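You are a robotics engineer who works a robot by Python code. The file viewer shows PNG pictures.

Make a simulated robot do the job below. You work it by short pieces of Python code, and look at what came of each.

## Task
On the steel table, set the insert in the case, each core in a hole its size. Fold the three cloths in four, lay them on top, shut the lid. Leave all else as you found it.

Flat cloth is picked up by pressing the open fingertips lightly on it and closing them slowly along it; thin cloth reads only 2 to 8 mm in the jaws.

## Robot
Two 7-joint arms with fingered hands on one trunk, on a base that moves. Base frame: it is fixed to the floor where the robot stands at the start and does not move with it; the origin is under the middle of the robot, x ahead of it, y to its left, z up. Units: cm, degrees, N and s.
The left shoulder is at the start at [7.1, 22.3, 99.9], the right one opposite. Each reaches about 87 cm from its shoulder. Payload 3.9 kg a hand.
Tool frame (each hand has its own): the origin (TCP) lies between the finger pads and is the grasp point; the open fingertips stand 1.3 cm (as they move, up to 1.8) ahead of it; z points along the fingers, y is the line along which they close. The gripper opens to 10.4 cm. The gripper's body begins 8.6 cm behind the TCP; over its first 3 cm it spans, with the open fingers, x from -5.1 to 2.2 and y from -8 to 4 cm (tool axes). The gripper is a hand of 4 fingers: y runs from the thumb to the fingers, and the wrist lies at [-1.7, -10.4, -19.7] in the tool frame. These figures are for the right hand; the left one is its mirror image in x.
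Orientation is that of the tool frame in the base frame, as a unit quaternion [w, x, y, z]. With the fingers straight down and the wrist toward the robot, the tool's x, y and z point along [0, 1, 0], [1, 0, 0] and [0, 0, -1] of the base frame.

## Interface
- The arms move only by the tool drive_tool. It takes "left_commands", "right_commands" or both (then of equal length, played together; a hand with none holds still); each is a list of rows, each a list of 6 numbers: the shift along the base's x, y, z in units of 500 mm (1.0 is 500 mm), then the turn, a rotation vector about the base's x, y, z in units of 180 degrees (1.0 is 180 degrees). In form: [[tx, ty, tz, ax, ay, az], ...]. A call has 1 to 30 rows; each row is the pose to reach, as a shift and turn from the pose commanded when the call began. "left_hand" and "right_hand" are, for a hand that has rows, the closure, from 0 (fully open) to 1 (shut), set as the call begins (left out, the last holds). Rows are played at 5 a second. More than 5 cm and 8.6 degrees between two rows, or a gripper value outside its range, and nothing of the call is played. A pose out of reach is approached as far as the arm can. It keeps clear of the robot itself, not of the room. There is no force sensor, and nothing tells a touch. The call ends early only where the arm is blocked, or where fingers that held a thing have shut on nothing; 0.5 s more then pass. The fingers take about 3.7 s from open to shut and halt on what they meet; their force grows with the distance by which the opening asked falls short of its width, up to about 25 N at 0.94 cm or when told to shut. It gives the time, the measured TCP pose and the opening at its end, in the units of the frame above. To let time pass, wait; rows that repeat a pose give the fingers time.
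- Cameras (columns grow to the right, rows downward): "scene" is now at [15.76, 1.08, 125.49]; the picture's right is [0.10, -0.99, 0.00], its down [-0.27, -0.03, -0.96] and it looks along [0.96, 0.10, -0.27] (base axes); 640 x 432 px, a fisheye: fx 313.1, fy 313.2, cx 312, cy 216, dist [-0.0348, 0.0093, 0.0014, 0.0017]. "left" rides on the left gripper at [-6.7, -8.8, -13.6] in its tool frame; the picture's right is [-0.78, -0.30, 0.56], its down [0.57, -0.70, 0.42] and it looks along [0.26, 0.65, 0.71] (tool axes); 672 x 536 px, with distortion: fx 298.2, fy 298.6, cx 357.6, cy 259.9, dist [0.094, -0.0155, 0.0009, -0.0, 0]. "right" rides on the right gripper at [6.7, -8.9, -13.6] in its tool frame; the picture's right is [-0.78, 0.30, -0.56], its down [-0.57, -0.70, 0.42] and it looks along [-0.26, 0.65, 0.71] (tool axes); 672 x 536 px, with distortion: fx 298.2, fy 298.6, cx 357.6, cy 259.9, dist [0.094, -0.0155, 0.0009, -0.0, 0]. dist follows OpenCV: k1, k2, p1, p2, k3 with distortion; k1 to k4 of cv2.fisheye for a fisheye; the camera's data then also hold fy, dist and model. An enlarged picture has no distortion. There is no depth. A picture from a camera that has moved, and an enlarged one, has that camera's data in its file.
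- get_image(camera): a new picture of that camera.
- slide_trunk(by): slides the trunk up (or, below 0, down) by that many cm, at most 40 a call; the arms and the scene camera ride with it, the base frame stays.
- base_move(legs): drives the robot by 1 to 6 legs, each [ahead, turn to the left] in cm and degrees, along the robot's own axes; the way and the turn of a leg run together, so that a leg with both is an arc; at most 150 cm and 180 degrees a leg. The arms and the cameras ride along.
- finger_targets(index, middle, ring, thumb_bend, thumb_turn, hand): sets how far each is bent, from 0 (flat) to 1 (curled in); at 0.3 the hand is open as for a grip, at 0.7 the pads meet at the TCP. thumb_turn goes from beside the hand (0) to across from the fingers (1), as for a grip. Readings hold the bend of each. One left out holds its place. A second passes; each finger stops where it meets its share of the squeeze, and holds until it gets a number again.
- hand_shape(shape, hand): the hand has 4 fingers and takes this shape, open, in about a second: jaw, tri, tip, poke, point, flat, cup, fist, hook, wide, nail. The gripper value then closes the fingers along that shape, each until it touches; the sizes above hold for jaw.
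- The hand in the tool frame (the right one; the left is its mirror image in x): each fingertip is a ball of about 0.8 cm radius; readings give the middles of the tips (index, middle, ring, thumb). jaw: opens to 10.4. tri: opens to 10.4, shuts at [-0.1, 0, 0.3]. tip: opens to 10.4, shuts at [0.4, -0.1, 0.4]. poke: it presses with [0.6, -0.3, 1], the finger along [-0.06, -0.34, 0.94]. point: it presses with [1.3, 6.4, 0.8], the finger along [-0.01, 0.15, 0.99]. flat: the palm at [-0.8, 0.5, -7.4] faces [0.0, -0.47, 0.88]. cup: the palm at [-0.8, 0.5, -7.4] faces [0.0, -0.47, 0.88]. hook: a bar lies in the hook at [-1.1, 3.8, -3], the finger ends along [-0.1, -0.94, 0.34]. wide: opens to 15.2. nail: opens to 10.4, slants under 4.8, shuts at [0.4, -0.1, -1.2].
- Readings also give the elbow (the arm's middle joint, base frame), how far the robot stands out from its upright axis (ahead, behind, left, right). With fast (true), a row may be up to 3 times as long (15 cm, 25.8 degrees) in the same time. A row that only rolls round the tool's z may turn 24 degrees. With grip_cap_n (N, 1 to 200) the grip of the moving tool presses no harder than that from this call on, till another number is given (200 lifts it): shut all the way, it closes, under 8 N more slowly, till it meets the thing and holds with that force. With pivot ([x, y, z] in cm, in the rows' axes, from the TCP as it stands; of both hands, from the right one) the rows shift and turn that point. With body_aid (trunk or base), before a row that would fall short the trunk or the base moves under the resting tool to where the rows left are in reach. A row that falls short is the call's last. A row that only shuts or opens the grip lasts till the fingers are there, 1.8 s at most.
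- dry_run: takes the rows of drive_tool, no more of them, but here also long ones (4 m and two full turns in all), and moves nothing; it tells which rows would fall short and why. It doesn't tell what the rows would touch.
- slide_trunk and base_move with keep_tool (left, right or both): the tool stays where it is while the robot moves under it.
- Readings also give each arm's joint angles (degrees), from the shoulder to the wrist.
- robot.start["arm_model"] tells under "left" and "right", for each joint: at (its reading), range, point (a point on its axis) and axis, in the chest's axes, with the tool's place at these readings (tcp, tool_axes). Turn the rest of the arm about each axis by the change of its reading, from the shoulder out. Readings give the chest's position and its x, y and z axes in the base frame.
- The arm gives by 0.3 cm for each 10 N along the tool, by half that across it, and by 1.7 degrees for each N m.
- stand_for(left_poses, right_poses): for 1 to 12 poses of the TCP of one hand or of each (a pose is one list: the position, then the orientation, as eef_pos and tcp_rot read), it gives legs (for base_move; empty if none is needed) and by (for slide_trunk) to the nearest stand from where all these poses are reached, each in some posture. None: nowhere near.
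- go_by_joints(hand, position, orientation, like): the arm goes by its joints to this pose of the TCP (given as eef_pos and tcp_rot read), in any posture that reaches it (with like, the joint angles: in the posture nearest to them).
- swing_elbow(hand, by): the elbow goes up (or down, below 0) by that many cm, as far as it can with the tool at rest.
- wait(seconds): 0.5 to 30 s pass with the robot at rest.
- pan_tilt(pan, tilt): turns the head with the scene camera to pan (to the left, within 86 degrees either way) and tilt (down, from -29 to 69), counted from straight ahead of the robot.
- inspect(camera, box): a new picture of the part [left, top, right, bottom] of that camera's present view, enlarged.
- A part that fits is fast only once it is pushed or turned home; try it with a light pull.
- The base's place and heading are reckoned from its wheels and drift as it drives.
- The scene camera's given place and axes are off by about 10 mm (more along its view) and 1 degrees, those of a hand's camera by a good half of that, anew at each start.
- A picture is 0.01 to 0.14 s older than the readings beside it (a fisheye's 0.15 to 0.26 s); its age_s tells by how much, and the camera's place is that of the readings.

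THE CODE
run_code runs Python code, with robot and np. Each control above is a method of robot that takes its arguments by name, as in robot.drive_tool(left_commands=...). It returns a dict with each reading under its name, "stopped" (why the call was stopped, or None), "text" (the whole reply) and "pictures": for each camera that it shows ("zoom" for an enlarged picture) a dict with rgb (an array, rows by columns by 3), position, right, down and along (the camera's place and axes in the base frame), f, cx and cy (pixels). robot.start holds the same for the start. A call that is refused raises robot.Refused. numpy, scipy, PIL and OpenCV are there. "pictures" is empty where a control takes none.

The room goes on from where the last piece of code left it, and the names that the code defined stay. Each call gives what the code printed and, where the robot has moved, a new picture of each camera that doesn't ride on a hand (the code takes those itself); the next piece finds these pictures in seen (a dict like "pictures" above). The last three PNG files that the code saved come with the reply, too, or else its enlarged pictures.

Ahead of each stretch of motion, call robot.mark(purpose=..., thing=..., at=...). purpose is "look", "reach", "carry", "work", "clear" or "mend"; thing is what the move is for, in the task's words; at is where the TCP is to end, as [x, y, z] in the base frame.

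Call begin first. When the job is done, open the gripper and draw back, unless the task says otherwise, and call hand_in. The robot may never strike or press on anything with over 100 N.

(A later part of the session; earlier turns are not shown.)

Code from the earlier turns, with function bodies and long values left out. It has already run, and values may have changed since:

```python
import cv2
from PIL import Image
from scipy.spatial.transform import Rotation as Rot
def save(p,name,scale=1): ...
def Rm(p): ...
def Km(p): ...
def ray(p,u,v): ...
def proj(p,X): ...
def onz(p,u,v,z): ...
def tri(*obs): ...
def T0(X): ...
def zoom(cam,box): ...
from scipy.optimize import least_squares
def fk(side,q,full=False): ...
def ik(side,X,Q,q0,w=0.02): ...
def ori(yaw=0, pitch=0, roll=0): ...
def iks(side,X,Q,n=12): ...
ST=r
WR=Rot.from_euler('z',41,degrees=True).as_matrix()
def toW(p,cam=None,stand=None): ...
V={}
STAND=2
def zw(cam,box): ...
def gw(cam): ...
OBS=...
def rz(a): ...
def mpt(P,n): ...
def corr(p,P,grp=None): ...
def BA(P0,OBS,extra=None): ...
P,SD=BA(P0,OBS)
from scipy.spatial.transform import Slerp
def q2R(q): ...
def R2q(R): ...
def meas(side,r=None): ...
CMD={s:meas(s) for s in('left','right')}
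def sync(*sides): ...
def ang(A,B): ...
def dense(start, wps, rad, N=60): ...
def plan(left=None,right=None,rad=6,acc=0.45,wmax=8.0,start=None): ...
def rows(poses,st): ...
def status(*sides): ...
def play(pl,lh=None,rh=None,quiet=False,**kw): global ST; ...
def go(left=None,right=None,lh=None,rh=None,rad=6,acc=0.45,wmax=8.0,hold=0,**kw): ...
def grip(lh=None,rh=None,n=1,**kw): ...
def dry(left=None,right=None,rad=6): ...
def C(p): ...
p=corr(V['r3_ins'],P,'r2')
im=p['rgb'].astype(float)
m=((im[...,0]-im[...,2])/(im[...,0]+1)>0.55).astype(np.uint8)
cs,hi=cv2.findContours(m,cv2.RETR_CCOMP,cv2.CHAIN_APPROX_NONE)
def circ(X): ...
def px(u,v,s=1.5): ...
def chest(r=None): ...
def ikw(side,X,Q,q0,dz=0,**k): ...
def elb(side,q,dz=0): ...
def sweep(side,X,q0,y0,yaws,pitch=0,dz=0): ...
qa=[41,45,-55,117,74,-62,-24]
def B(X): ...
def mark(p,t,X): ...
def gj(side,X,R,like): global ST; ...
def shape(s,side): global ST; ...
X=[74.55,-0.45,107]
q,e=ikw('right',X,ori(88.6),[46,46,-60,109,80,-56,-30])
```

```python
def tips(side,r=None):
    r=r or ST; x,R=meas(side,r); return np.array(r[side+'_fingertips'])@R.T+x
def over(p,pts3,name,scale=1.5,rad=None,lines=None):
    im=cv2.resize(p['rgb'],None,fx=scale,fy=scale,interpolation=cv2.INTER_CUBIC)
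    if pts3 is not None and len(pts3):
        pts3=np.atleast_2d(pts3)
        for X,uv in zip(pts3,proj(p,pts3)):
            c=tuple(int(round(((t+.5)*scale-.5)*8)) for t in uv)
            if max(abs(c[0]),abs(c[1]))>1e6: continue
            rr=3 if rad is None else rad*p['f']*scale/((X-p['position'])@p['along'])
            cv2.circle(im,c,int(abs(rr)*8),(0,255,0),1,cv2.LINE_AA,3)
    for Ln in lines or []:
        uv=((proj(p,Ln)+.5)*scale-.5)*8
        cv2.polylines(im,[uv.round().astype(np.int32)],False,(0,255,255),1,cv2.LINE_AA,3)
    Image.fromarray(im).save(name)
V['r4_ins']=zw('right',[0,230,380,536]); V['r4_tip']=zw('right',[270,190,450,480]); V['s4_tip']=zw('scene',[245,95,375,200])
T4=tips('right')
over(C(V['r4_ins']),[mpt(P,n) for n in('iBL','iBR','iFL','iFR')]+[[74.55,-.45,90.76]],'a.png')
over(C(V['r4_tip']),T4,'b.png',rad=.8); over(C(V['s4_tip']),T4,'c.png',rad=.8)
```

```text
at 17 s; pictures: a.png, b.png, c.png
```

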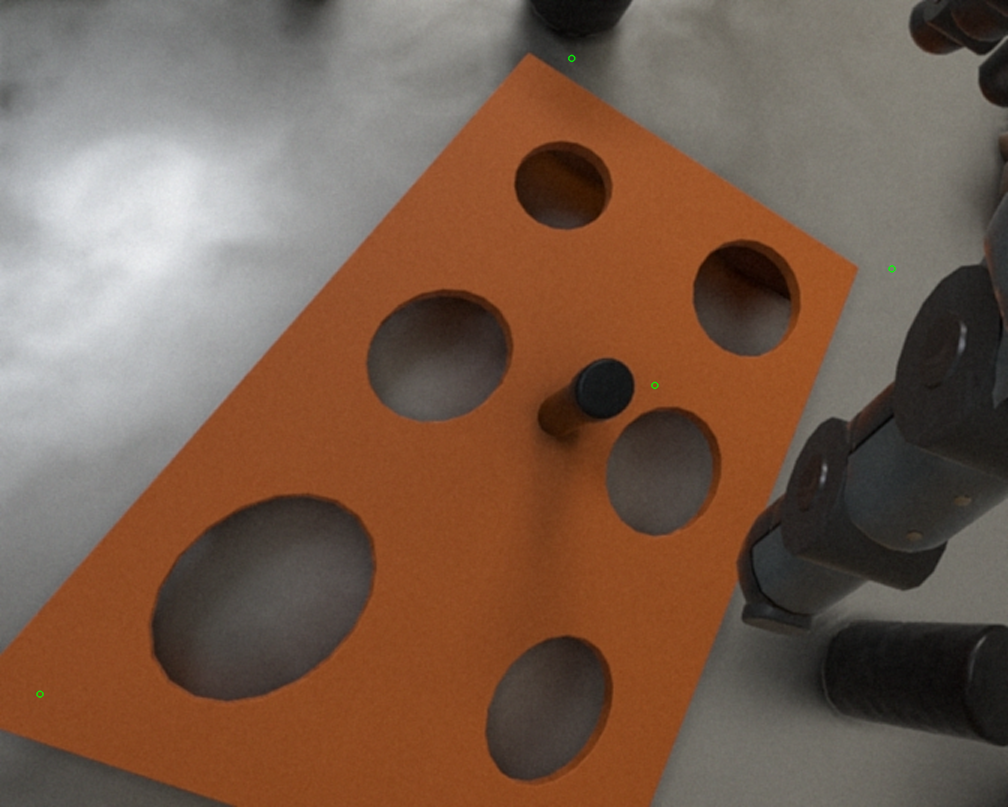

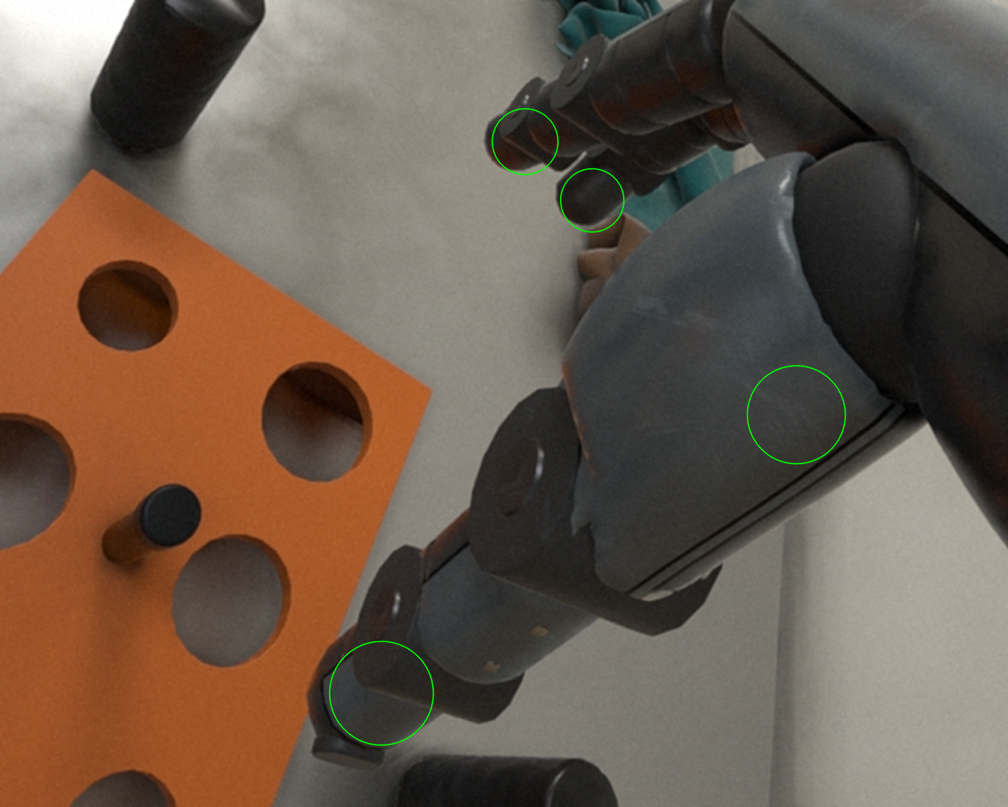

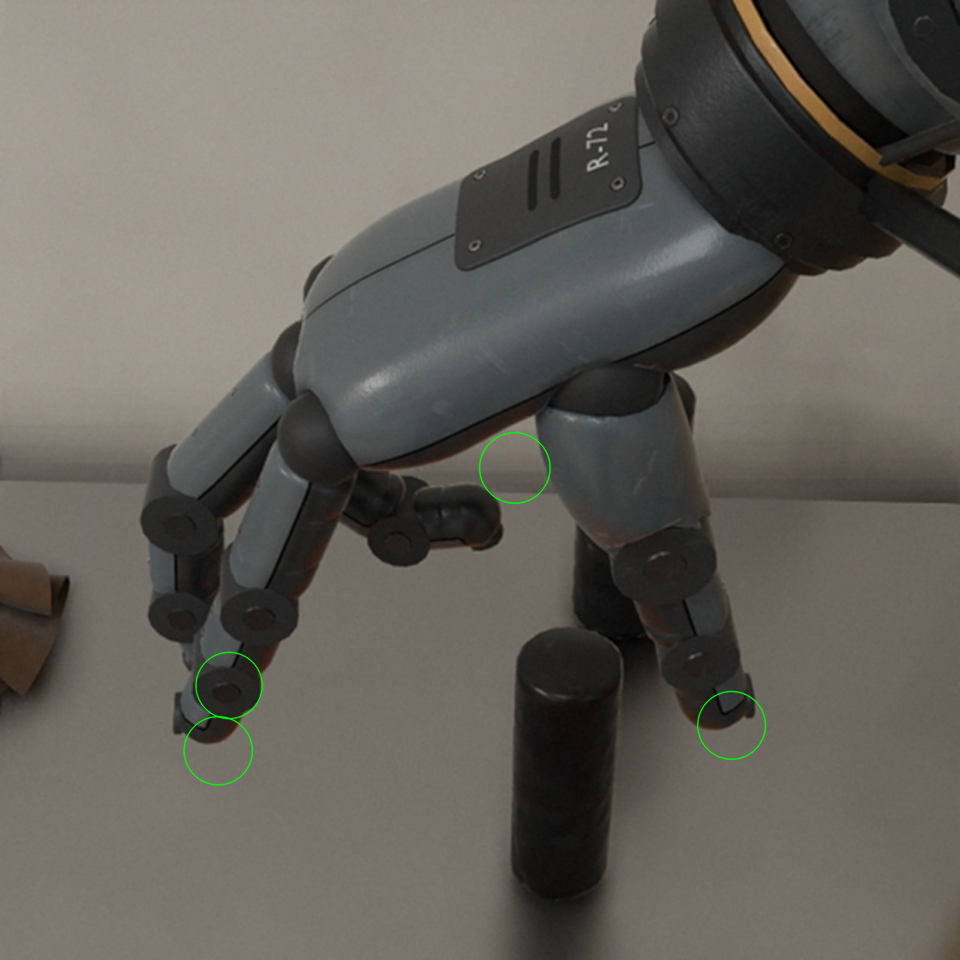

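```python
GRP={'l0':('left',robot.start['left_joint angles'],chest(robot.start)),'r0':('right',robot.start['right_joint angles'],chest(robot.start)),
     'r2':('right',[148.9,33.0,-98.8,27.3,-64.4,103.0,-154.6],chest())}
TP={}
def reg(g,side):
    GRP[g]=(side,list(ST[side+'_joint angles']),chest()); TP[g]=tips(side)
reg('r4','right')
def armT(Q,side,q,ch):
    c,A=ch; x0,R0_=fk(side,q); x1,R1=fk(side,np.array(q)+Q['dq_'+side])
    D=A@R1@R0_.T@A.T; return D,(A@x1+c)-D@(A@x0+c),A@x0+c
def grpT(Q,g):
    side,q,ch=GRP[g]; D,t,c=armT(Q,side,q,ch)
    if 'g_'+g in Q:
        e=Q['g_'+g]; E=Rot.from_rotvec(np.radians(e[:3])).as_matrix(); D,t=E@D,E@(t-c)+c+e[3:]
    return D,t
def corr(p,Q,grp=None):
    q=dict(p); R=Rm(p); o=np.array(p['position'])
    e=Q['m_'+p['cam']]; o=o+R@e[3:]; R=R@Rot.from_rotvec(np.radians(e[:3])).as_matrix()
    if p['cam']!='scene':
        if grp is not None: D,t=grpT(Q,grp)
        else: D,t,_=armT(Q,p['cam'],p['q'],p['ch'])
        o=D@o+t; R=D@R
    if 'st_%d'%p['stand'] in Q:
        e=Q['st_%d'%p['stand']]; A=Rot.from_rotvec(np.radians(e[:3])).as_matrix(); o=A@o+e[3:]; R=A@R
    q['position']=o; q['right'],q['down'],q['along']=R.T; return q
def _tag(p,cam):
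    p=toW(p,cam,STAND); p['ch']=chest()
    if cam!='scene': p['q']=list(ST[cam+'_joint angles'])
    return p
def zw(cam,box): return _tag(zoom(cam,box),cam)
def gw(cam): return _tag(robot.get_image(camera=cam)['pictures'][cam],cam)
_mpt=mpt
def mpt(Q,n):
    if n[0]=='T':
        _,g,i=n.split(':'); D,t=grpT(Q,g); return D@TP[g][int(i)]+t
    if n=='knob': return Q['ins'][:3]+[0,0,Q['kh'][0]]
    return _mpt(Q,n)
def BA(P0,OBS,extra=None,show=True):
    P={k:np.array(v,float) for k,v in P0.items()}; pri={}
    for c in('scene','left','right'):
        pri['m_'+c]=np.array([.7,.7,.7,.6,.6,1.])*(1 if c=='scene' else .6)
    for s in set(V[k]['stand'] for k in OBS):
        if s!=2: pri['st_%d'%s]=np.array([.05,.05,.5,.5,.5,.02])
    for s in('left','right'): pri['dq_'+s]=np.full(7,.25)
    for g in GRP: pri['g_'+g]=np.array([.12,.12,.12,.1,.1,.1])
    for k in pri: P.setdefault(k,np.zeros(len(pri[k])))
    keys=[k for k in P if not k.startswith('g_s')]; sl={};i=0
    for k in keys: sl[k]=slice(i,i+len(P[k])); i+=len(P[k])
    def un(x): return {k:x[sl[k]] for k in keys}
    def f(x,show=False):
        Q=un(x); res=[]
        for k,(g,d) in OBS.items():
            c=corr(V[k],Q,g); uv=(np.array(list(d.values()))+.5)/1.5-.5
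            e=proj(c,[mpt(Q,n) for n in d])-uv
            if show: print(k,' '.join('%s %.1f'%a for a in zip(d,np.linalg.norm(e,axis=1))))
            res.append((e/np.array([2.5 if n[0]=='T' else 0.8 for n in d])[:,None]).ravel())
        res=np.concatenate(res); res=np.sign(res)*np.sqrt(8*(np.sqrt(1+res**2/4)-1))
        res=[res]+[Q[k]/pri[k] for k in pri]
        if extra: res.append(extra(Q))
        return np.concatenate(res)
    s=least_squares(f,np.concatenate([P[k] for k in keys]),max_nfev=15)
    f(s.x,show); sd=np.sqrt(np.diag(np.linalg.pinv(s.jac.T@s.jac))); print('cost',s.cost,len(s.fun))
    return un(s.x),un(sd)
OBS['r4_ins']=('r4',dict(iFL=(529,53),iBL=(858,269),knob=(606,388)))
OBS['r4_tip']=('r4',{'iFL':(93,169),'iBL':(432,391),'knob':(171,515),'T:r4:0':(518,138),'T:r4:1':(590,195)})
OBS['s4_tip']=('s2',{'T:r4:0':(208,712),'T:r4:3':(714,696)})
OBS['s3_ins'][1]['knob']=(477,343);OBS['r3_ins'][1]['knob']=(575,382);OBS['l_ins'][1]['knob']=(436,329);OBS['s2_ins'][1]['knob']=(482,357)
P['kh']=np.array([5.75])
P,SD=BA(P,OBS)
for k in P: print(k,P[k],SD[k])
D,t=grpT(P,'r4'); x=meas('right')[0]; print('true-told',D@x+t-x,np.degrees(Rot.from_matrix(D).as_rotvec()))
```

```text
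s_ins iBL 0.7 iBR 0.6 iFL 0.1 iFR 0.1
l_ins iBR 0.2 iFR 0.7 iFL 0.8 iBL 1.3 knob 0.9
s2_ins iBL 0.7 iBR 0.7 iFL 0.1 iFR 0.1 knob 0.6
s3_ins iBL 0.2 iBR 0.5 iFL 1.2 iFR 0.5 knob 0.7
r3_ins iBL 0.2 iBR 1.2 iFL 0.2 iFR 0.6 knob 0.7
s3_case cFR 0.7 cBL 0.4 cBR 0.4 nFL 0.4 nFR 2.9 bFL 1.3 bFR 2.1 lBL 1.4 lBR 0.9
r3_case cBL 1.3 cBR 1.0 cFR 1.1 nFL 1.7 bFL 0.7 lBL 1.4
l_case cBR 0.4 cFR 0.2 cBL 1.2 nFL 0.5 bFL 1.4 lTL 0.6 lTR 0.5 lBL 0.1 lBR 0.4 tL 0.2 tR 0.5
s2_case lTL 0.1 lTR 0.4 lBL 0.3 lBR 1.0 cBL 1.7 cBR 0.5 cFR 0.6 bFL 0.6 bFR 0.4 tL 0.3 tR 0.3
s_case lTL 0.8 lTR 0.2 lBL 0.9 lBR 0.1 cBL 0.3 cBR 1.0 cFR 0.4 bFR 0.1 tL 0.3 tR 0.6
r_case cBL 0.5 cBR 0.6 cFR 1.3 cFL 0.6 nFL 0.2 bFR 0.3 lBL 0.5 lBR 0.5
r4_ins iFL 0.2 iBL 0.4 knob 0.3
r4_tip iFL 0.2 iBL 0.1 knob 0.5 T:r4:0 1.0 T:r4:1 3.2
s4_tip T:r4:0 2.0 T:r4:3 2.7
cost 53.07811105407489 246
ins [74.27 -0.73 84.98 -1.4  18.79 24.81] [0.12 0.17 0.23 0.2  0.07 0.08]
case [ 82.79 -33.08 100.34  -0.96  20.67  26.72   0.72  80.42] [0.15 0.24 0.2  0.2  0.08 0.1  0.03 0.26]
lTL [ 99.84 -19.91 120.86] [0.28 0.26 0.18]
lTR [ 98.98 -46.69 120.92] [0.28 0.35 0.19]
lBL [ 94.12 -19.83 100.77] [0.16 0.23 0.21]
lBR [ 93.66 -46.76 100.79] [0.24 0.32 0.23]
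tL [100.33 -30.37 123.54] [0.28 0.3  0.18]
tR [100.13 -36.24 123.54] [0.28 0.32 0.18]
m_scene [-0.51  0.07 -0.83  1.04  1.16  0.09] [0.09 0.15 0.15 0.17 0.16 0.15]
m_left [-0.07 -0.15 -0.   -0.18 -0.02 -0.94] [0.31 0.28 0.3  0.22 0.22 0.27]
m_right [ 0.15  0.57 -0.04  0.19  0.27  0.4 ] [0.19 0.19 0.24 0.09 0.09 0.13]
st_0 [-0.    0.   -0.69  0.15  0.18  0.  ] [0.04 0.04 0.08 0.16 0.11 0.02]
st_1 [ 0.01  0.04 -0.07  0.09  0.13 -0.  ] [0.04 0.04 0.08 0.1  0.15 0.02]
g_l0 [ 0.   -0.    0.01 -0.01  0.01  0.03] [0.12 0.12 0.12 0.1  0.1  0.1 ]
g_r2 [-0.04 -0.03 -0.06 -0.02 -0.02 -0.01] [0.1  0.1  0.1  0.09 0.09 0.09]
g_r0 [ 0.06 -0.01  0.03 -0.01  0.02  0.02] [0.1  0.1  0.1  0.09 0.09 0.09]
kh [5.78] [0.05]
dq_left [ 0.11  0.09  0.06 -0.06 -0.05  0.01  0.01] [0.22 0.22 0.23 0.22 0.22 0.23 0.23]
dq_right [ 0.3   0.1   0.28 -0.21 -0.22  0.44 -0.01] [0.17 0.18 0.14 0.19 0.18 0.13 0.22]
g_r4 [ 0.06 -0.05  0.01  0.05  0.02 -0.02] [0.12 0.11 0.11 0.09 0.09 0.09]
true-told [0.5  0.09 0.47] [ 0.56 -0.84 -0.35]
at 17 s; pictures: none, as the robot has not moved
```

```python
def tc(side,X,R,q0=None):
    # told pose that puts the true tool at X,R
    q,e=ikw(side,X,R,q0 if q0 is not None else ST[side+'_joint angles'],w=0.002)
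    D,t,_=armT(P,side,q,chest()); return D.T@(np.array(X,float)-t),D.T@R
def true(side):
    D,t,_=armT(P,side,ST[side+'_joint angles'],chest()); x,R=meas(side); return D@x+t,D@R
def ttips(side):
    x,R=true(side); return np.array(ST[side+'_fingertips'])@R.T+x
Rk=ori(88.6); Xk=np.array([74.27,-0.73,89.2])-Rk@[-0.17,0.1,0]
go(right=[(*tc('right',Xk,Rk),2.5)],rh=0.58)
print(true('right')[0],ST['right_fingertips'])
V['r5']=zw('right',[200,280,460,500]); V['s5']=zw('scene',[235,150,385,300])
over(C(V['r5']),ttips('right'),'a.png',rad=.8); over(C(V['s5']),ttips('right'),'b.png',rad=.8)
```

```text
rows 9 t 19.7 chest z 124.76
right at [73.45 -0.82 88.8 ] off [-0.05  0.02 -0.03] rot off [ 0.17  0.09 -0.23] w 4.29 q [ 50  49 -66 111  82 -52 -27] elb [ 55. -39. 114.]
[74.07 -0.79 89.2 ] [[0.9, 2.9, 0.34], [-1.12, 2.95, 0.44], [-3.12, -0.68, -5.42], [0.04, -3.01, 0.31]]
at 20 s; pictures: scene, a.png, b.png
```

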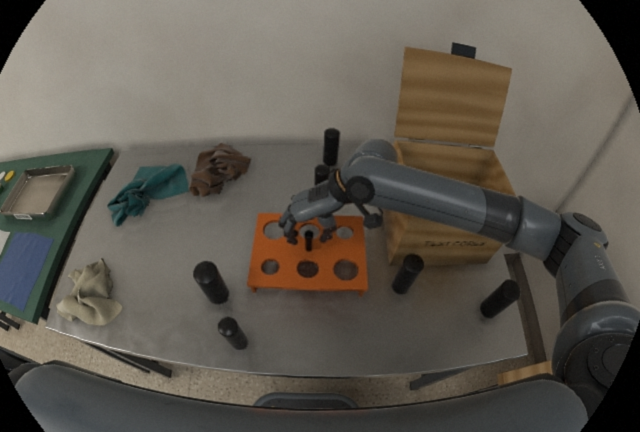

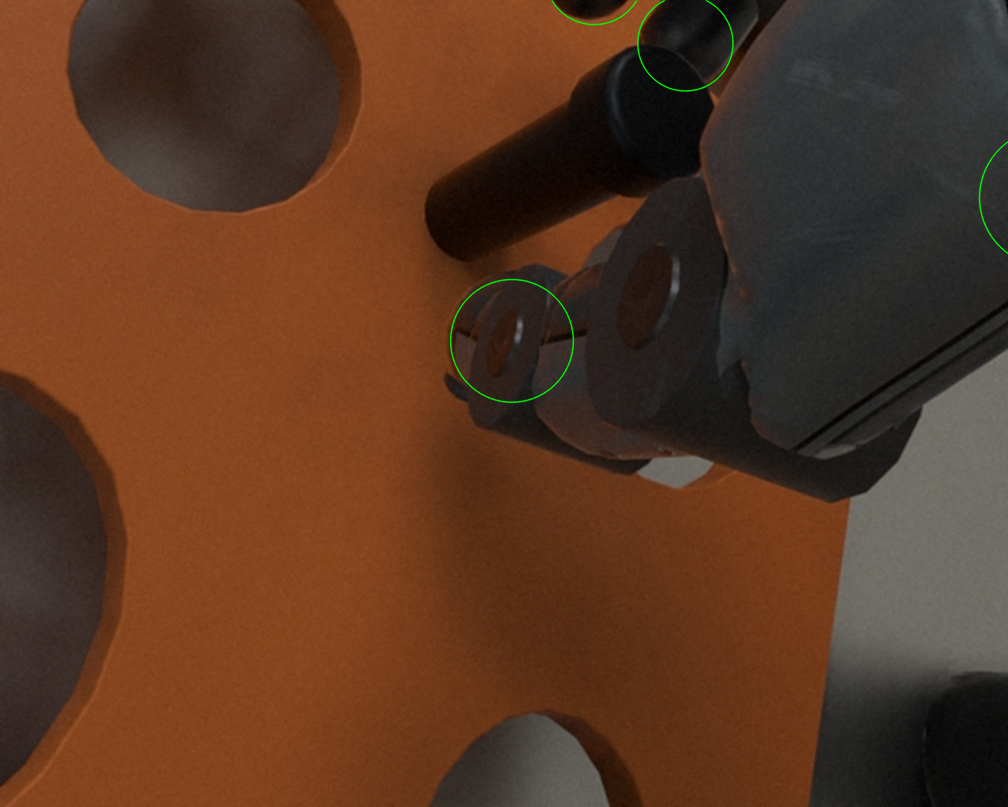

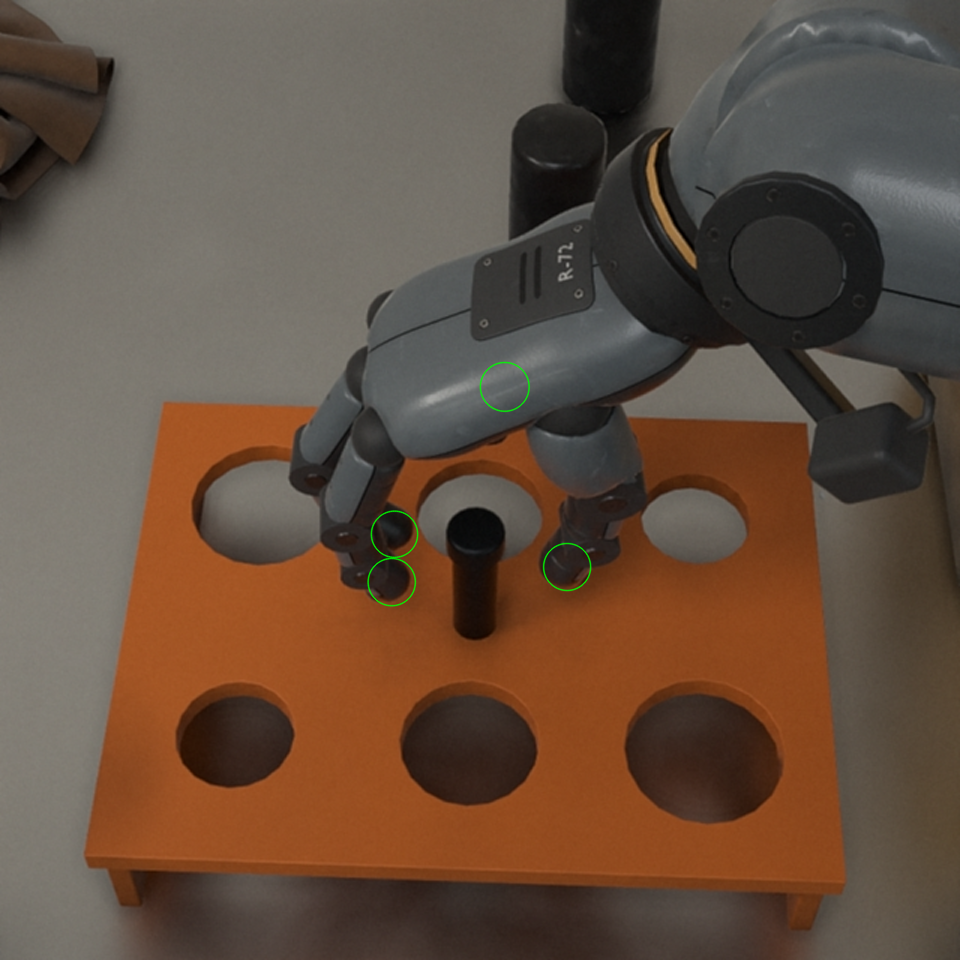

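```python
xt,Rt=true('right')
print('knob tool', Rt.T@(tri((C(V['r5']),*px(662,112)),(C(V['s5']),*px(476,528)))[0]-xt), tri((C(V['r5']),*px(662,112)),(C(V['s5']),*px(476,528))))
print('base',onz(C(V['r5']),*px(467,218),85.0))
def onplane(p,u,v,x0,n):
    o,d=ray(p,u,v); return o+d*((x0-o)@n)/(d@n)
for nm,(u,v),xx in [('idx PIP',(345,538),1.9),('idx DIP',(358,577),1.8),('idx MCP',(372,435),1.5),('mid PIP',(315,481),-.2),('mid PIP outer',(290,465),-1.1),('idx PIP outer',(321,520),1.1),('mid MCP outer',(348,365),-1.1),('thumb MCP',(620,497),1),('thumb MCP outer',(645,485),0),('thumb IP outer',(620,550),0),('thenar outer',(641,460),0),('thumb CMC',(573,420),.8)]:
    print(nm,Rt.T@(onplane(C(V['s5']),*px(u,v),xt+Rt[:,0]*xx,Rt[:,0])-xt))
x4=TP['r4']; D,t=grpT(P,'r4'); c4,A4=GRP['r4'][2]; xx4,RR4=fk('right',GRP['r4'][1]); 
xt4=D@np.array([74.56,-.42,106.94])+t; Rt4=D@ori(88.6)
for nm,(u,v),xx in [('idx PIP',(259,618),2.1),('idx DIP',(227,692),2.),('idx MCP',(315,435),1.5),('mid PIP',(178,524),-.2),('mid DIP',(177,617),-.3),('mid PIP outer',(143,500),-1.1),('mid MCP outer',(272,360),-1.1),('ring MCP outer',(305,280),-3.3),('thumb MCP',(665,564),1),('thumb MCP outer',(716,550),0),('thumb IP outer',(740,660),0),('thenar outer',(697,440),0),('thumb CMC',(605,390),.8),('flange low',(880,255),0),('flange low2',(945,190),0)]:
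    print('open',nm,Rt4.T@(onplane(C(V['s4_tip']),*px(u,v),xt4+Rt4[:,0]*xx,Rt4[:,0])-xt4))
```

```text
knob tool [-0.12  0.09 -1.5 ] (array([74.2 , -0.72, 90.69]), [0.04, 0.04])
base [74.22 -0.72 85.  ]
idx PIP [ 1.9   4.19 -3.68]
idx DIP [ 1.8   3.89 -1.27]
idx MCP [ 1.5   3.17 -8.64]
mid PIP [-0.2   5.34 -3.79]
mid PIP outer [-1.1   6.27 -3.38]
idx PIP outer [ 1.1   5.04 -3.47]
mid MCP outer [-1.1   4.11 -8.71]
thumb MCP [ 1.   -4.46 -5.23]
thumb MCP outer [ 0.   -5.31 -4.54]
thumb IP outer [ 0.   -4.76 -0.76]
thenar outer [-0.   -5.08 -5.88]
thumb CMC [ 0.8  -2.81 -8.84]
open idx PIP [ 2.1   4.34 -3.72]
open idx DIP [ 2.    5.25 -1.28]
open idx MCP [ 1.5   2.96 -8.28]
open mid PIP [-0.2   6.36 -4.26]
open mid DIP [-0.3   6.68 -1.33]
open mid PIP outer [-1.1   7.28 -4.12]
open mid MCP outer [-1.1   4.11 -8.09]
open ring MCP outer [-3.3   3.6  -8.52]
open thumb MCP [ 1.   -4.43 -4.77]
open thumb MCP outer [-0.   -5.6  -4.34]
open thumb IP outer [ 0.  -6.5 -1. ]
open thenar outer [ 0.   -4.89 -7.34]
open thumb CMC [ 0.8  -2.86 -9.15]
open flange low [  0.    -7.98 -11.96]
open flange low2 [  0.    -8.95 -13.4 ]
at 20 s; pictures: none, as the robot has not moved
```

```python
grip(rh=1.0,n=2)
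print(ST['right_fingertips'],ST['right_bend'])
V['s6']=zw('scene',[235,150,385,300]); over(C(V['s6']),[mpt(P,n) for n in('iBL','iBR','iFL','iFR')],'b.png')
```

```text
rows 2 t 22.1 chest z 124.76
right at [73.44 -0.83 88.8 ] off [-0.05  0.01 -0.03] rot off [ 0.32  0.15 -0.23] w 0.58 q [ 50  50 -66 111  82 -51 -27] elb [ 55. -39. 114.]
[[0.8, 1.0, 0.38], [-1.11, 1.01, 0.37], [-2.99, -0.74, -6.02], [-0.05, -1.31, 0.34]] [0.68, 0.69, 0.99, 0.67, 1.0]
at 22 s; pictures: scene, b.png
```

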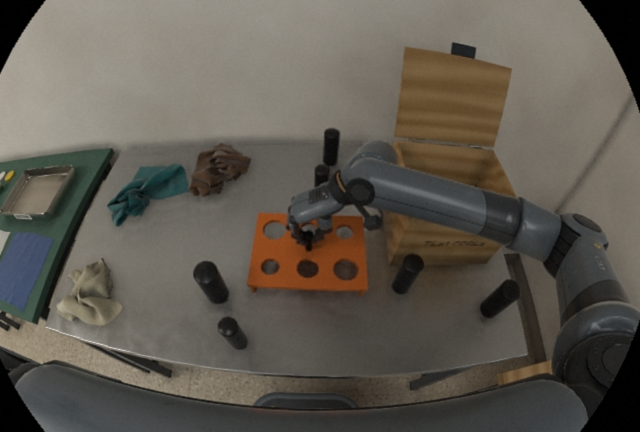

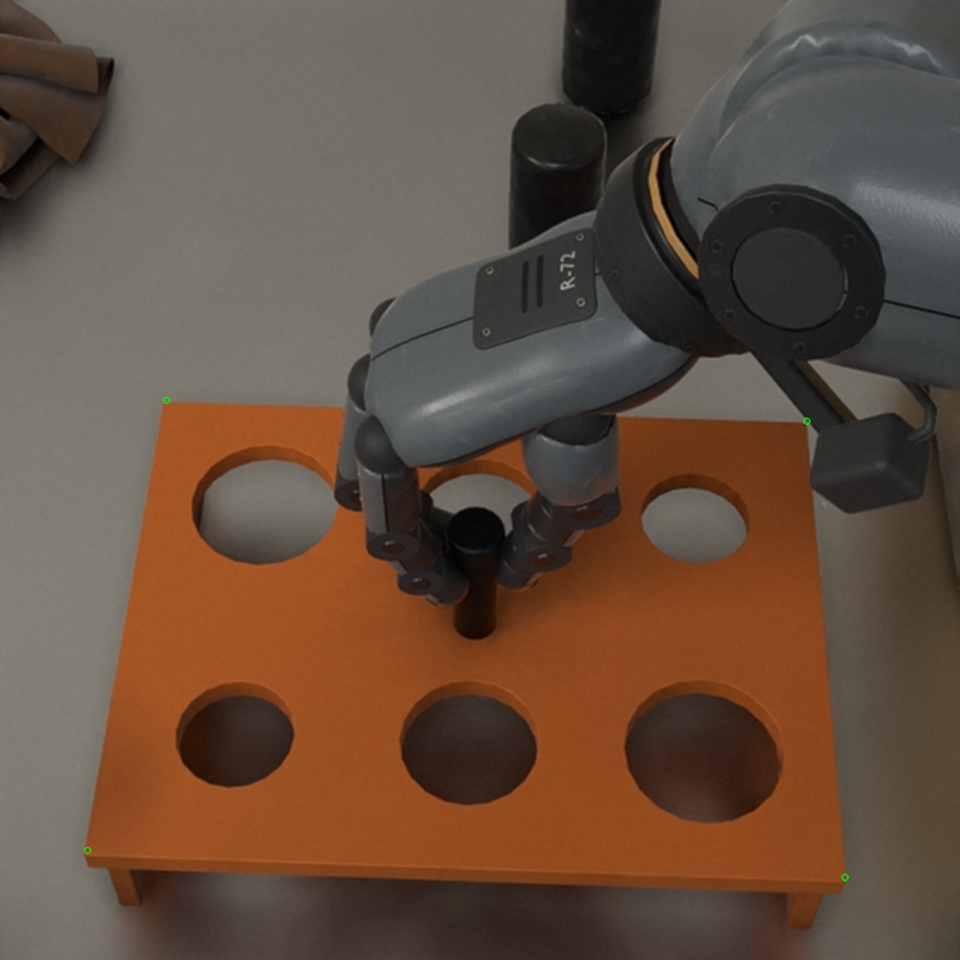

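```python
Xc=np.array([82.79,-33.08,0]); Rc=ori(88.6+0.44)
off=Rc@[-0.15,0.05,0]
mark('carry','insert',[82.8,-33.1,89.9])
w1=tc('right',[Xk[0],Xk[1],113.5],Rk); w2=tc('right',Xc-off+[0,0,113.5],Rc); w3=tc('right',Xc-off+[0,0,111.2],Rc)
go(right=[(*w1,3.0),(*w2,3.5),(*w3,1.5)],rad=[5,2],acc=0.2)
V['s7']=zw('scene',[365,110,545,270]); V['r7']=gw('right')
save(V['s7'],'a.png',1.5); save(V['r7'],'b.png',1.5)
```

```text
rows 22 t 27.5 chest z 124.86
right at [ 82.33 -33.02 110.8 ] off [0.06 0.02 0.04] rot off [ 0.01  0.11 -0.05] w 0.32 q [ 54  74 -35  84 120 -92 -65] elb [ 50. -47. 125.]
at 28 s; pictures: scene, a.png, b.png
```

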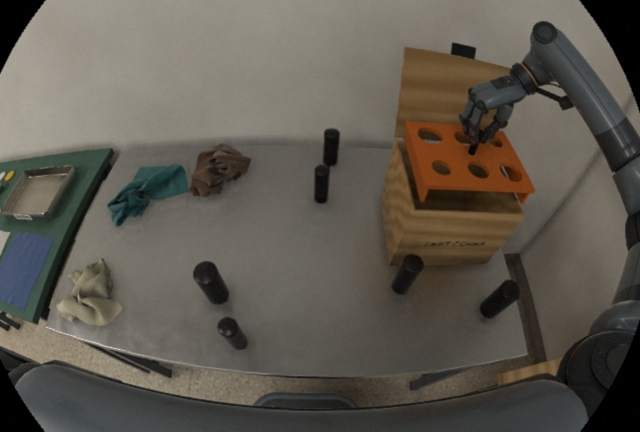

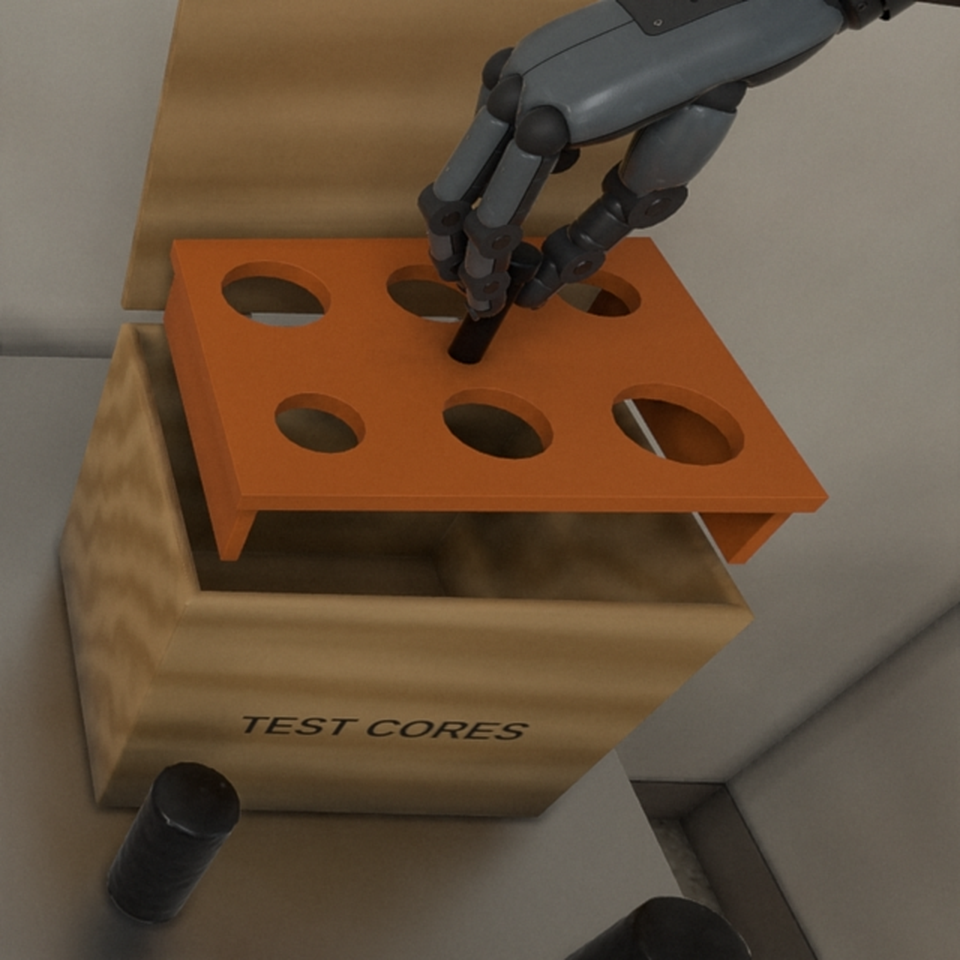

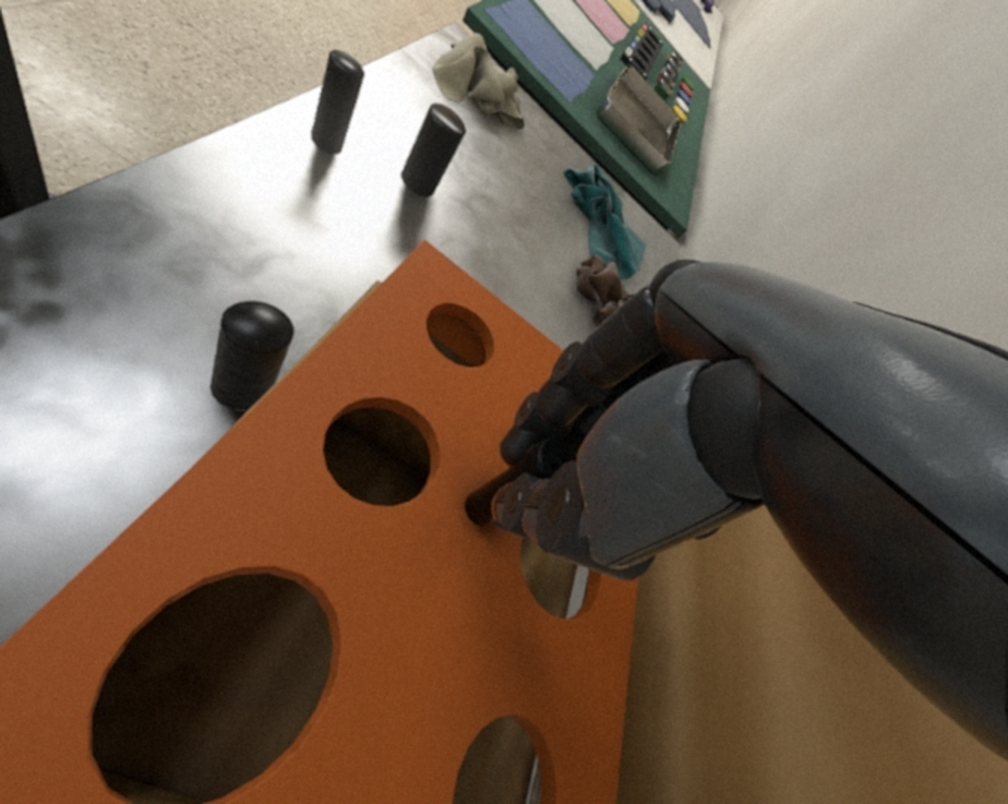

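```python
def refine_corner(p,uv,win=4):
    g=cv2.cvtColor(p['rgb'],cv2.COLOR_RGB2GRAY); return uv
IW,IL=P['ins'][4],P['ins'][5]
IP=dict(iBL=[IW/2,IL/2,0],iBR=[IW/2,-IL/2,0],iFL=[-IW/2,IL/2,0],iFR=[-IW/2,-IL/2,0])
p=corr(V['s3_ins'],P)
for n,uv in(('fL',(97,743)),('fR',(833,769))): IP[n]=rz(-P['ins'][3])@(onz(p,*px(*uv),80.42)-P['ins'][:3])
print(IP)
def pnp(obs,M,x0):
    def f(x):
        R=Rot.from_rotvec(np.radians(x[3:])).as_matrix()
        return np.concatenate([(proj(p,[R@np.array(M[n])+x[:3] for n in d])-((np.array(list(d.values()))+.5)/1.5-.5)).ravel()*w for p,d,w in obs])
    s=least_squares(f,x0); print('res',s.fun.round(1),'sd',np.sqrt(np.diag(np.linalg.inv(s.jac.T@s.jac)))*.7); return s.x
s7=C(V['s7'])
print('case',proj(s7,[mpt(P,n) for n in('cBL','cFR','nFL','bFL','bFR','lBL')])*1.5+.25-np.array([(121,323),(753,618),(200,590),(96,806),(540,817),(122,308)]))
d7=dict(iBL=(173,239),iBR=(651,238),iFL=(240,497),iFR=(829,497),fL=(221,560),fR=(746,563))
print(pnp([(s7,d7,1)],IP,[82.8,-33,107,0,0,-1]))
print(pnp([(s7,d7,1),(C(V['r7']),dict(iFL=(426,240)),1)],IP,[82.8,-33,107,0,0,-1]))
print(true('right')[0],ST['right_fingertips'])
save(zw('scene',[440,95,520,175]),'a.png',1.5)
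```

```text
{'iBL': [np.float64(9.392669695103578), np.float64(12.404472712383832), 0], 'iBR': [np.float64(9.392669695103578), np.float64(-12.404472712383832), 0], 'iFL': [np.float64(-9.392669695103578), np.float64(12.404472712383832), 0], 'iFR': [np.float64(-9.392669695103578), np.float64(-12.404472712383832), 0], 'fL': array([-9.16, 11.99, -4.56]), 'fR': array([ -9.14, -11.95,  -4.56])}
case [[ 2.53 -0.33]
 [-2.51 -3.13]
 [-1.74 -1.41]
 [ 1.03 -4.81]
 [-4.84 -3.68]
 [ 0.13  0.2 ]]
res [-0.2  0.4 -0.6 -0.8 -0.2 -0.4 -0.9  1.5  0.4 -0.6  1.5 -0.3] sd [0.07 0.06 0.07 0.16 0.17 0.12]
[ 82.72 -33.09 107.03  -2.41  -0.36  -1.59]
res [ 0.3  0.8 -0.3 -0.8 -0.3 -0.4 -1.3  1.3  0.5 -0.7  1.3 -0.5 -0.3 -0.3] sd [0.03 0.03 0.03 0.12 0.16 0.1 ]
[ 82.81 -33.16 106.95  -2.56  -0.37  -1.69]
[ 82.71 -33.12 111.26] [[0.8, 1.0, 0.38], [-1.0, 0.89, 0.39], [-3.01, -0.45, -6.42], [-0.05, -1.31, 0.34]]
at 28 s; pictures: a.png
```

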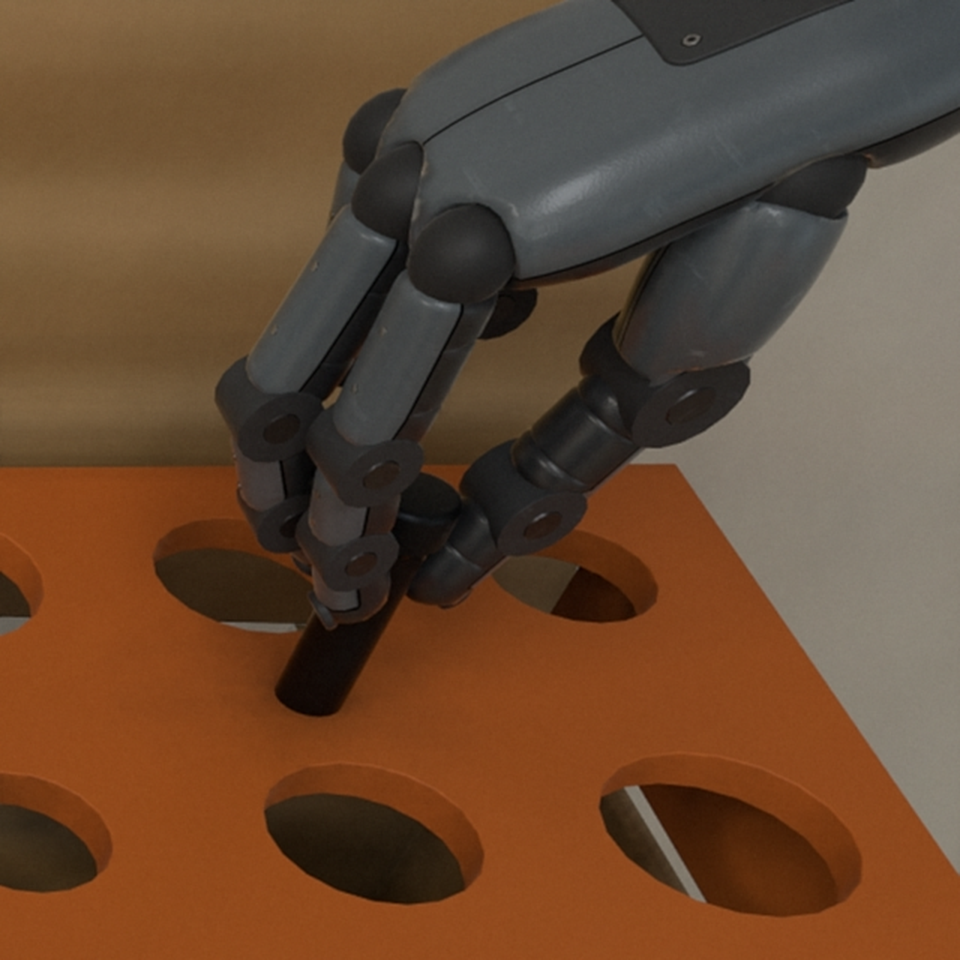

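```python
def recam(p,names,uvs,sr=.15,st=.2):
    uv=(np.array(uvs)+.5)/1.5-.5; X=[mpt(P,n) if isinstance(n,str) else n for n in names]
    def mk(e):
        q=dict(p); R=Rot.from_rotvec(np.radians(e[:3])).as_matrix()@Rm(p); q['position']=p['position']+e[3:]; q['right'],q['down'],q['along']=R.T; return q
    s=least_squares(lambda e:np.r_[(proj(mk(e),X)-uv).ravel()/.8,e[:3]/sr,e[3:]/st],np.zeros(6)); print('recam',s.x,s.fun[:-6].round(1)); return mk(s.x)
s7b=recam(s7,('cBL','cFR','nFL','bFL','bFR','lBL'),[(121,323),(753,618),(200,590),(96,806),(540,817),(122,308)])
print(pnp([(s7b,d7,1)],IP,[82.8,-33,107,0,0,-1]))
print(ST['chest axes'],ST['chest position'], V['s7']['position'],V['s3_case']['position'],V['s7']['along'],V['s3_case']['along'])
Z=zw('scene',[400,185,450,235]); Z2=zw('scene',[490,180,540,230])
def rect(P,kind,z=None):
    pts=np.array([mpt(P,kind+n) for n in('FL','FR','BR','BL','FL')])
    if z is not None: pts[:,2]=z
    return np.concatenate([np.linspace(pts[i],pts[i+1],12) for i in range(4)])
over(C(Z),None,'a.png',lines=[rect(P,'n'),rect(P,'c')]); over(C(Z2),None,'b.png',lines=[rect(P,'n'),rect(P,'c')])
```

```text
recam [ 0.03 -0.11 -0.01  0.23 -0.12 -0.26] [ 1.8  0.6  1.2 -0.8 -1.3  0.7  0.8 -1.2 -2.1 -0.3 -0.3  1. ]
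res [-0.2  0.4 -0.6 -0.8 -0.2 -0.4 -0.9  1.5  0.4 -0.6  1.5 -0.3] sd [0.07 0.06 0.07 0.16 0.17 0.12]
[ 83.01 -33.2  106.84  -2.38  -0.47  -1.61]
[[0.7568, 0.6537, -0.0006], [-0.6537, 0.7568, 0.0003], [0.0007, 0.0002, 1.0]] [19.52, 16.87, 124.86] [ 39.28  -0.11 144.21] [ 39.45  -0.04 144.19] [ 0.62 -0.   -0.79] [ 0.61 -0.   -0.79]
at 28 s; pictures: a.png, b.png
```

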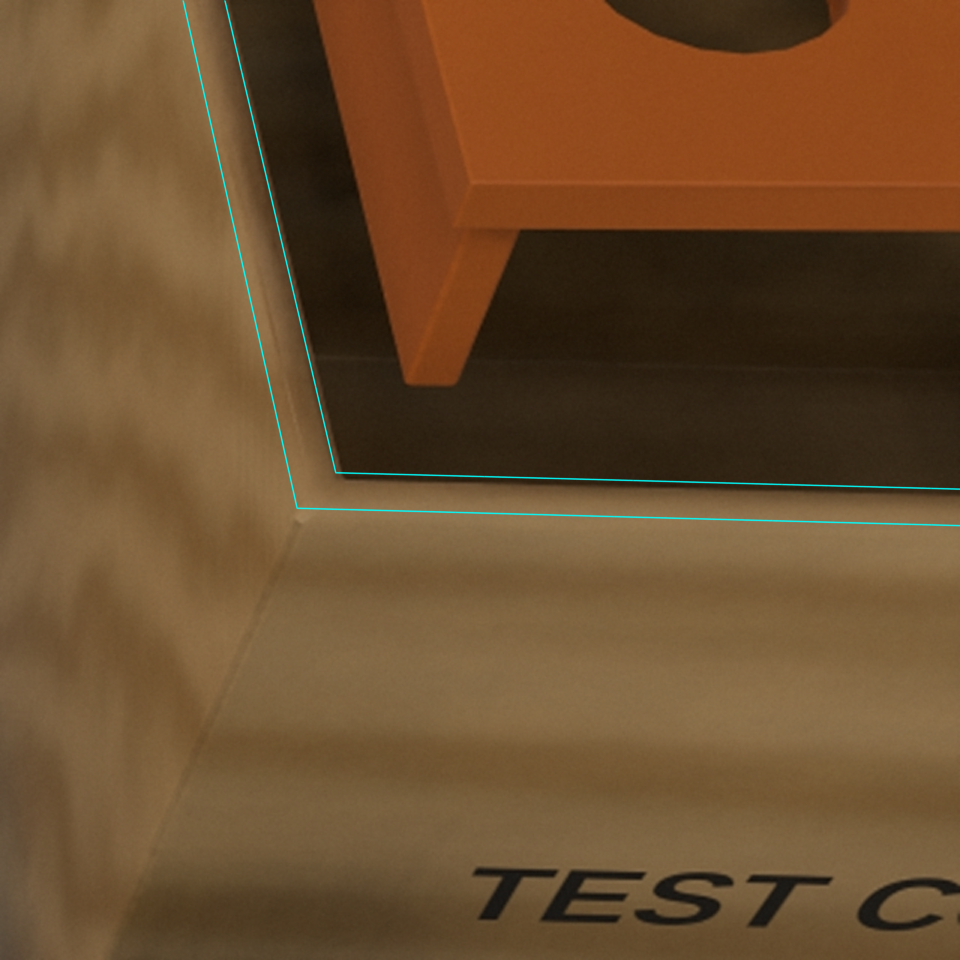

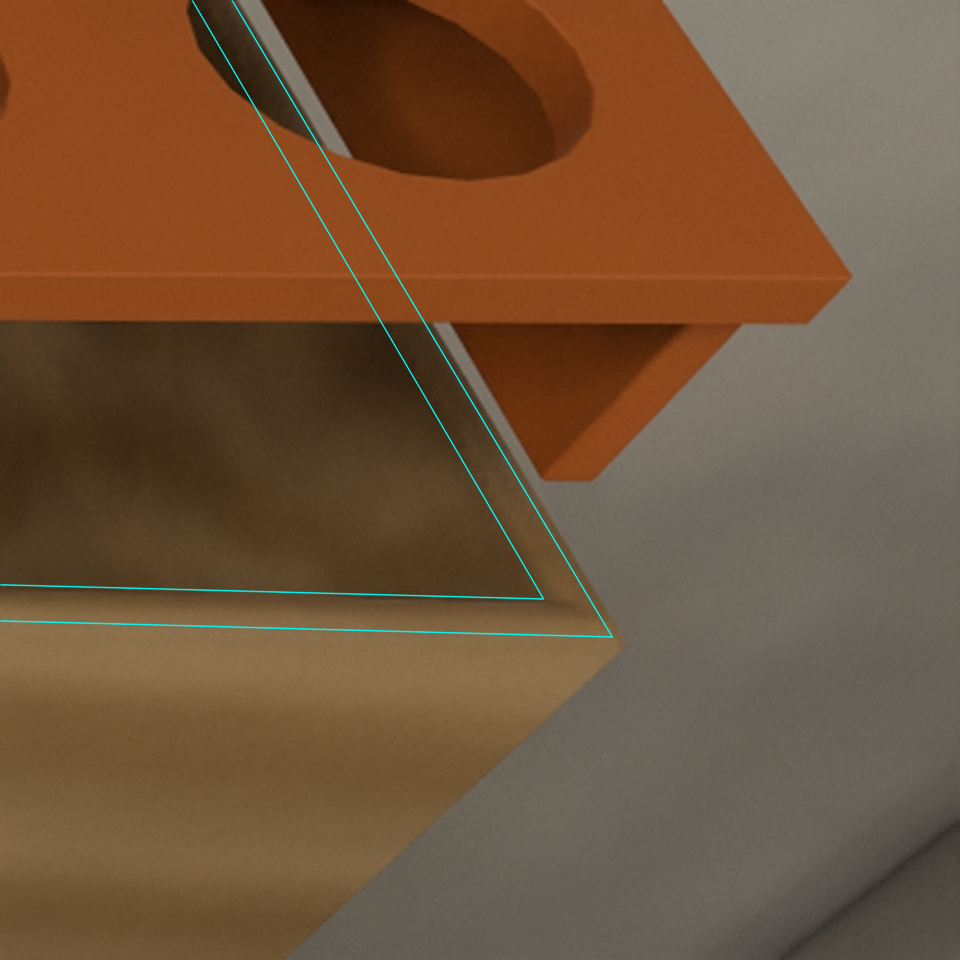

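```python
def rv(v): return Rot.from_rotvec(np.radians(v)).as_matrix()
def moved(side,pivot,dx,drot):
    # told pose after shifting true point `pivot` by dx and turning about it
    xt,Rt=true(side); E=rv(drot); d=(E-np.eye(3))@(xt-np.array(pivot))+dx
    return CMD[side][0]+d,E@CMD[side][1]
x1,R1=moved('right',[82.85,-33.15,106.9],np.array([-.15,.1,0]),[2.45,.42,.67])
go(right=[(x1+[0,0,-1],R1,1.0),(x1+[0,0,-5.0],R1,1.2)],rad=0.5,wmax=2)
V['s8']=zw('scene',[365,110,545,270]); V['r8']=zw('right',[0,60,440,420])
save(V['s8'],'a.png',1.5); save(V['r8'],'b.png',1.5)
```

```text
rows 7 t 29.2 chest z 124.84
right at [ 82.13 -33.14 105.77] off [-0.02 -0.01  0.01] rot off [-0.14 -0.07 -0.23] w 0.32 q [ 50  74 -37  83 121 -88 -70] elb [ 49. -47. 123.]
at 29 s; pictures: scene, a.png, b.png
```

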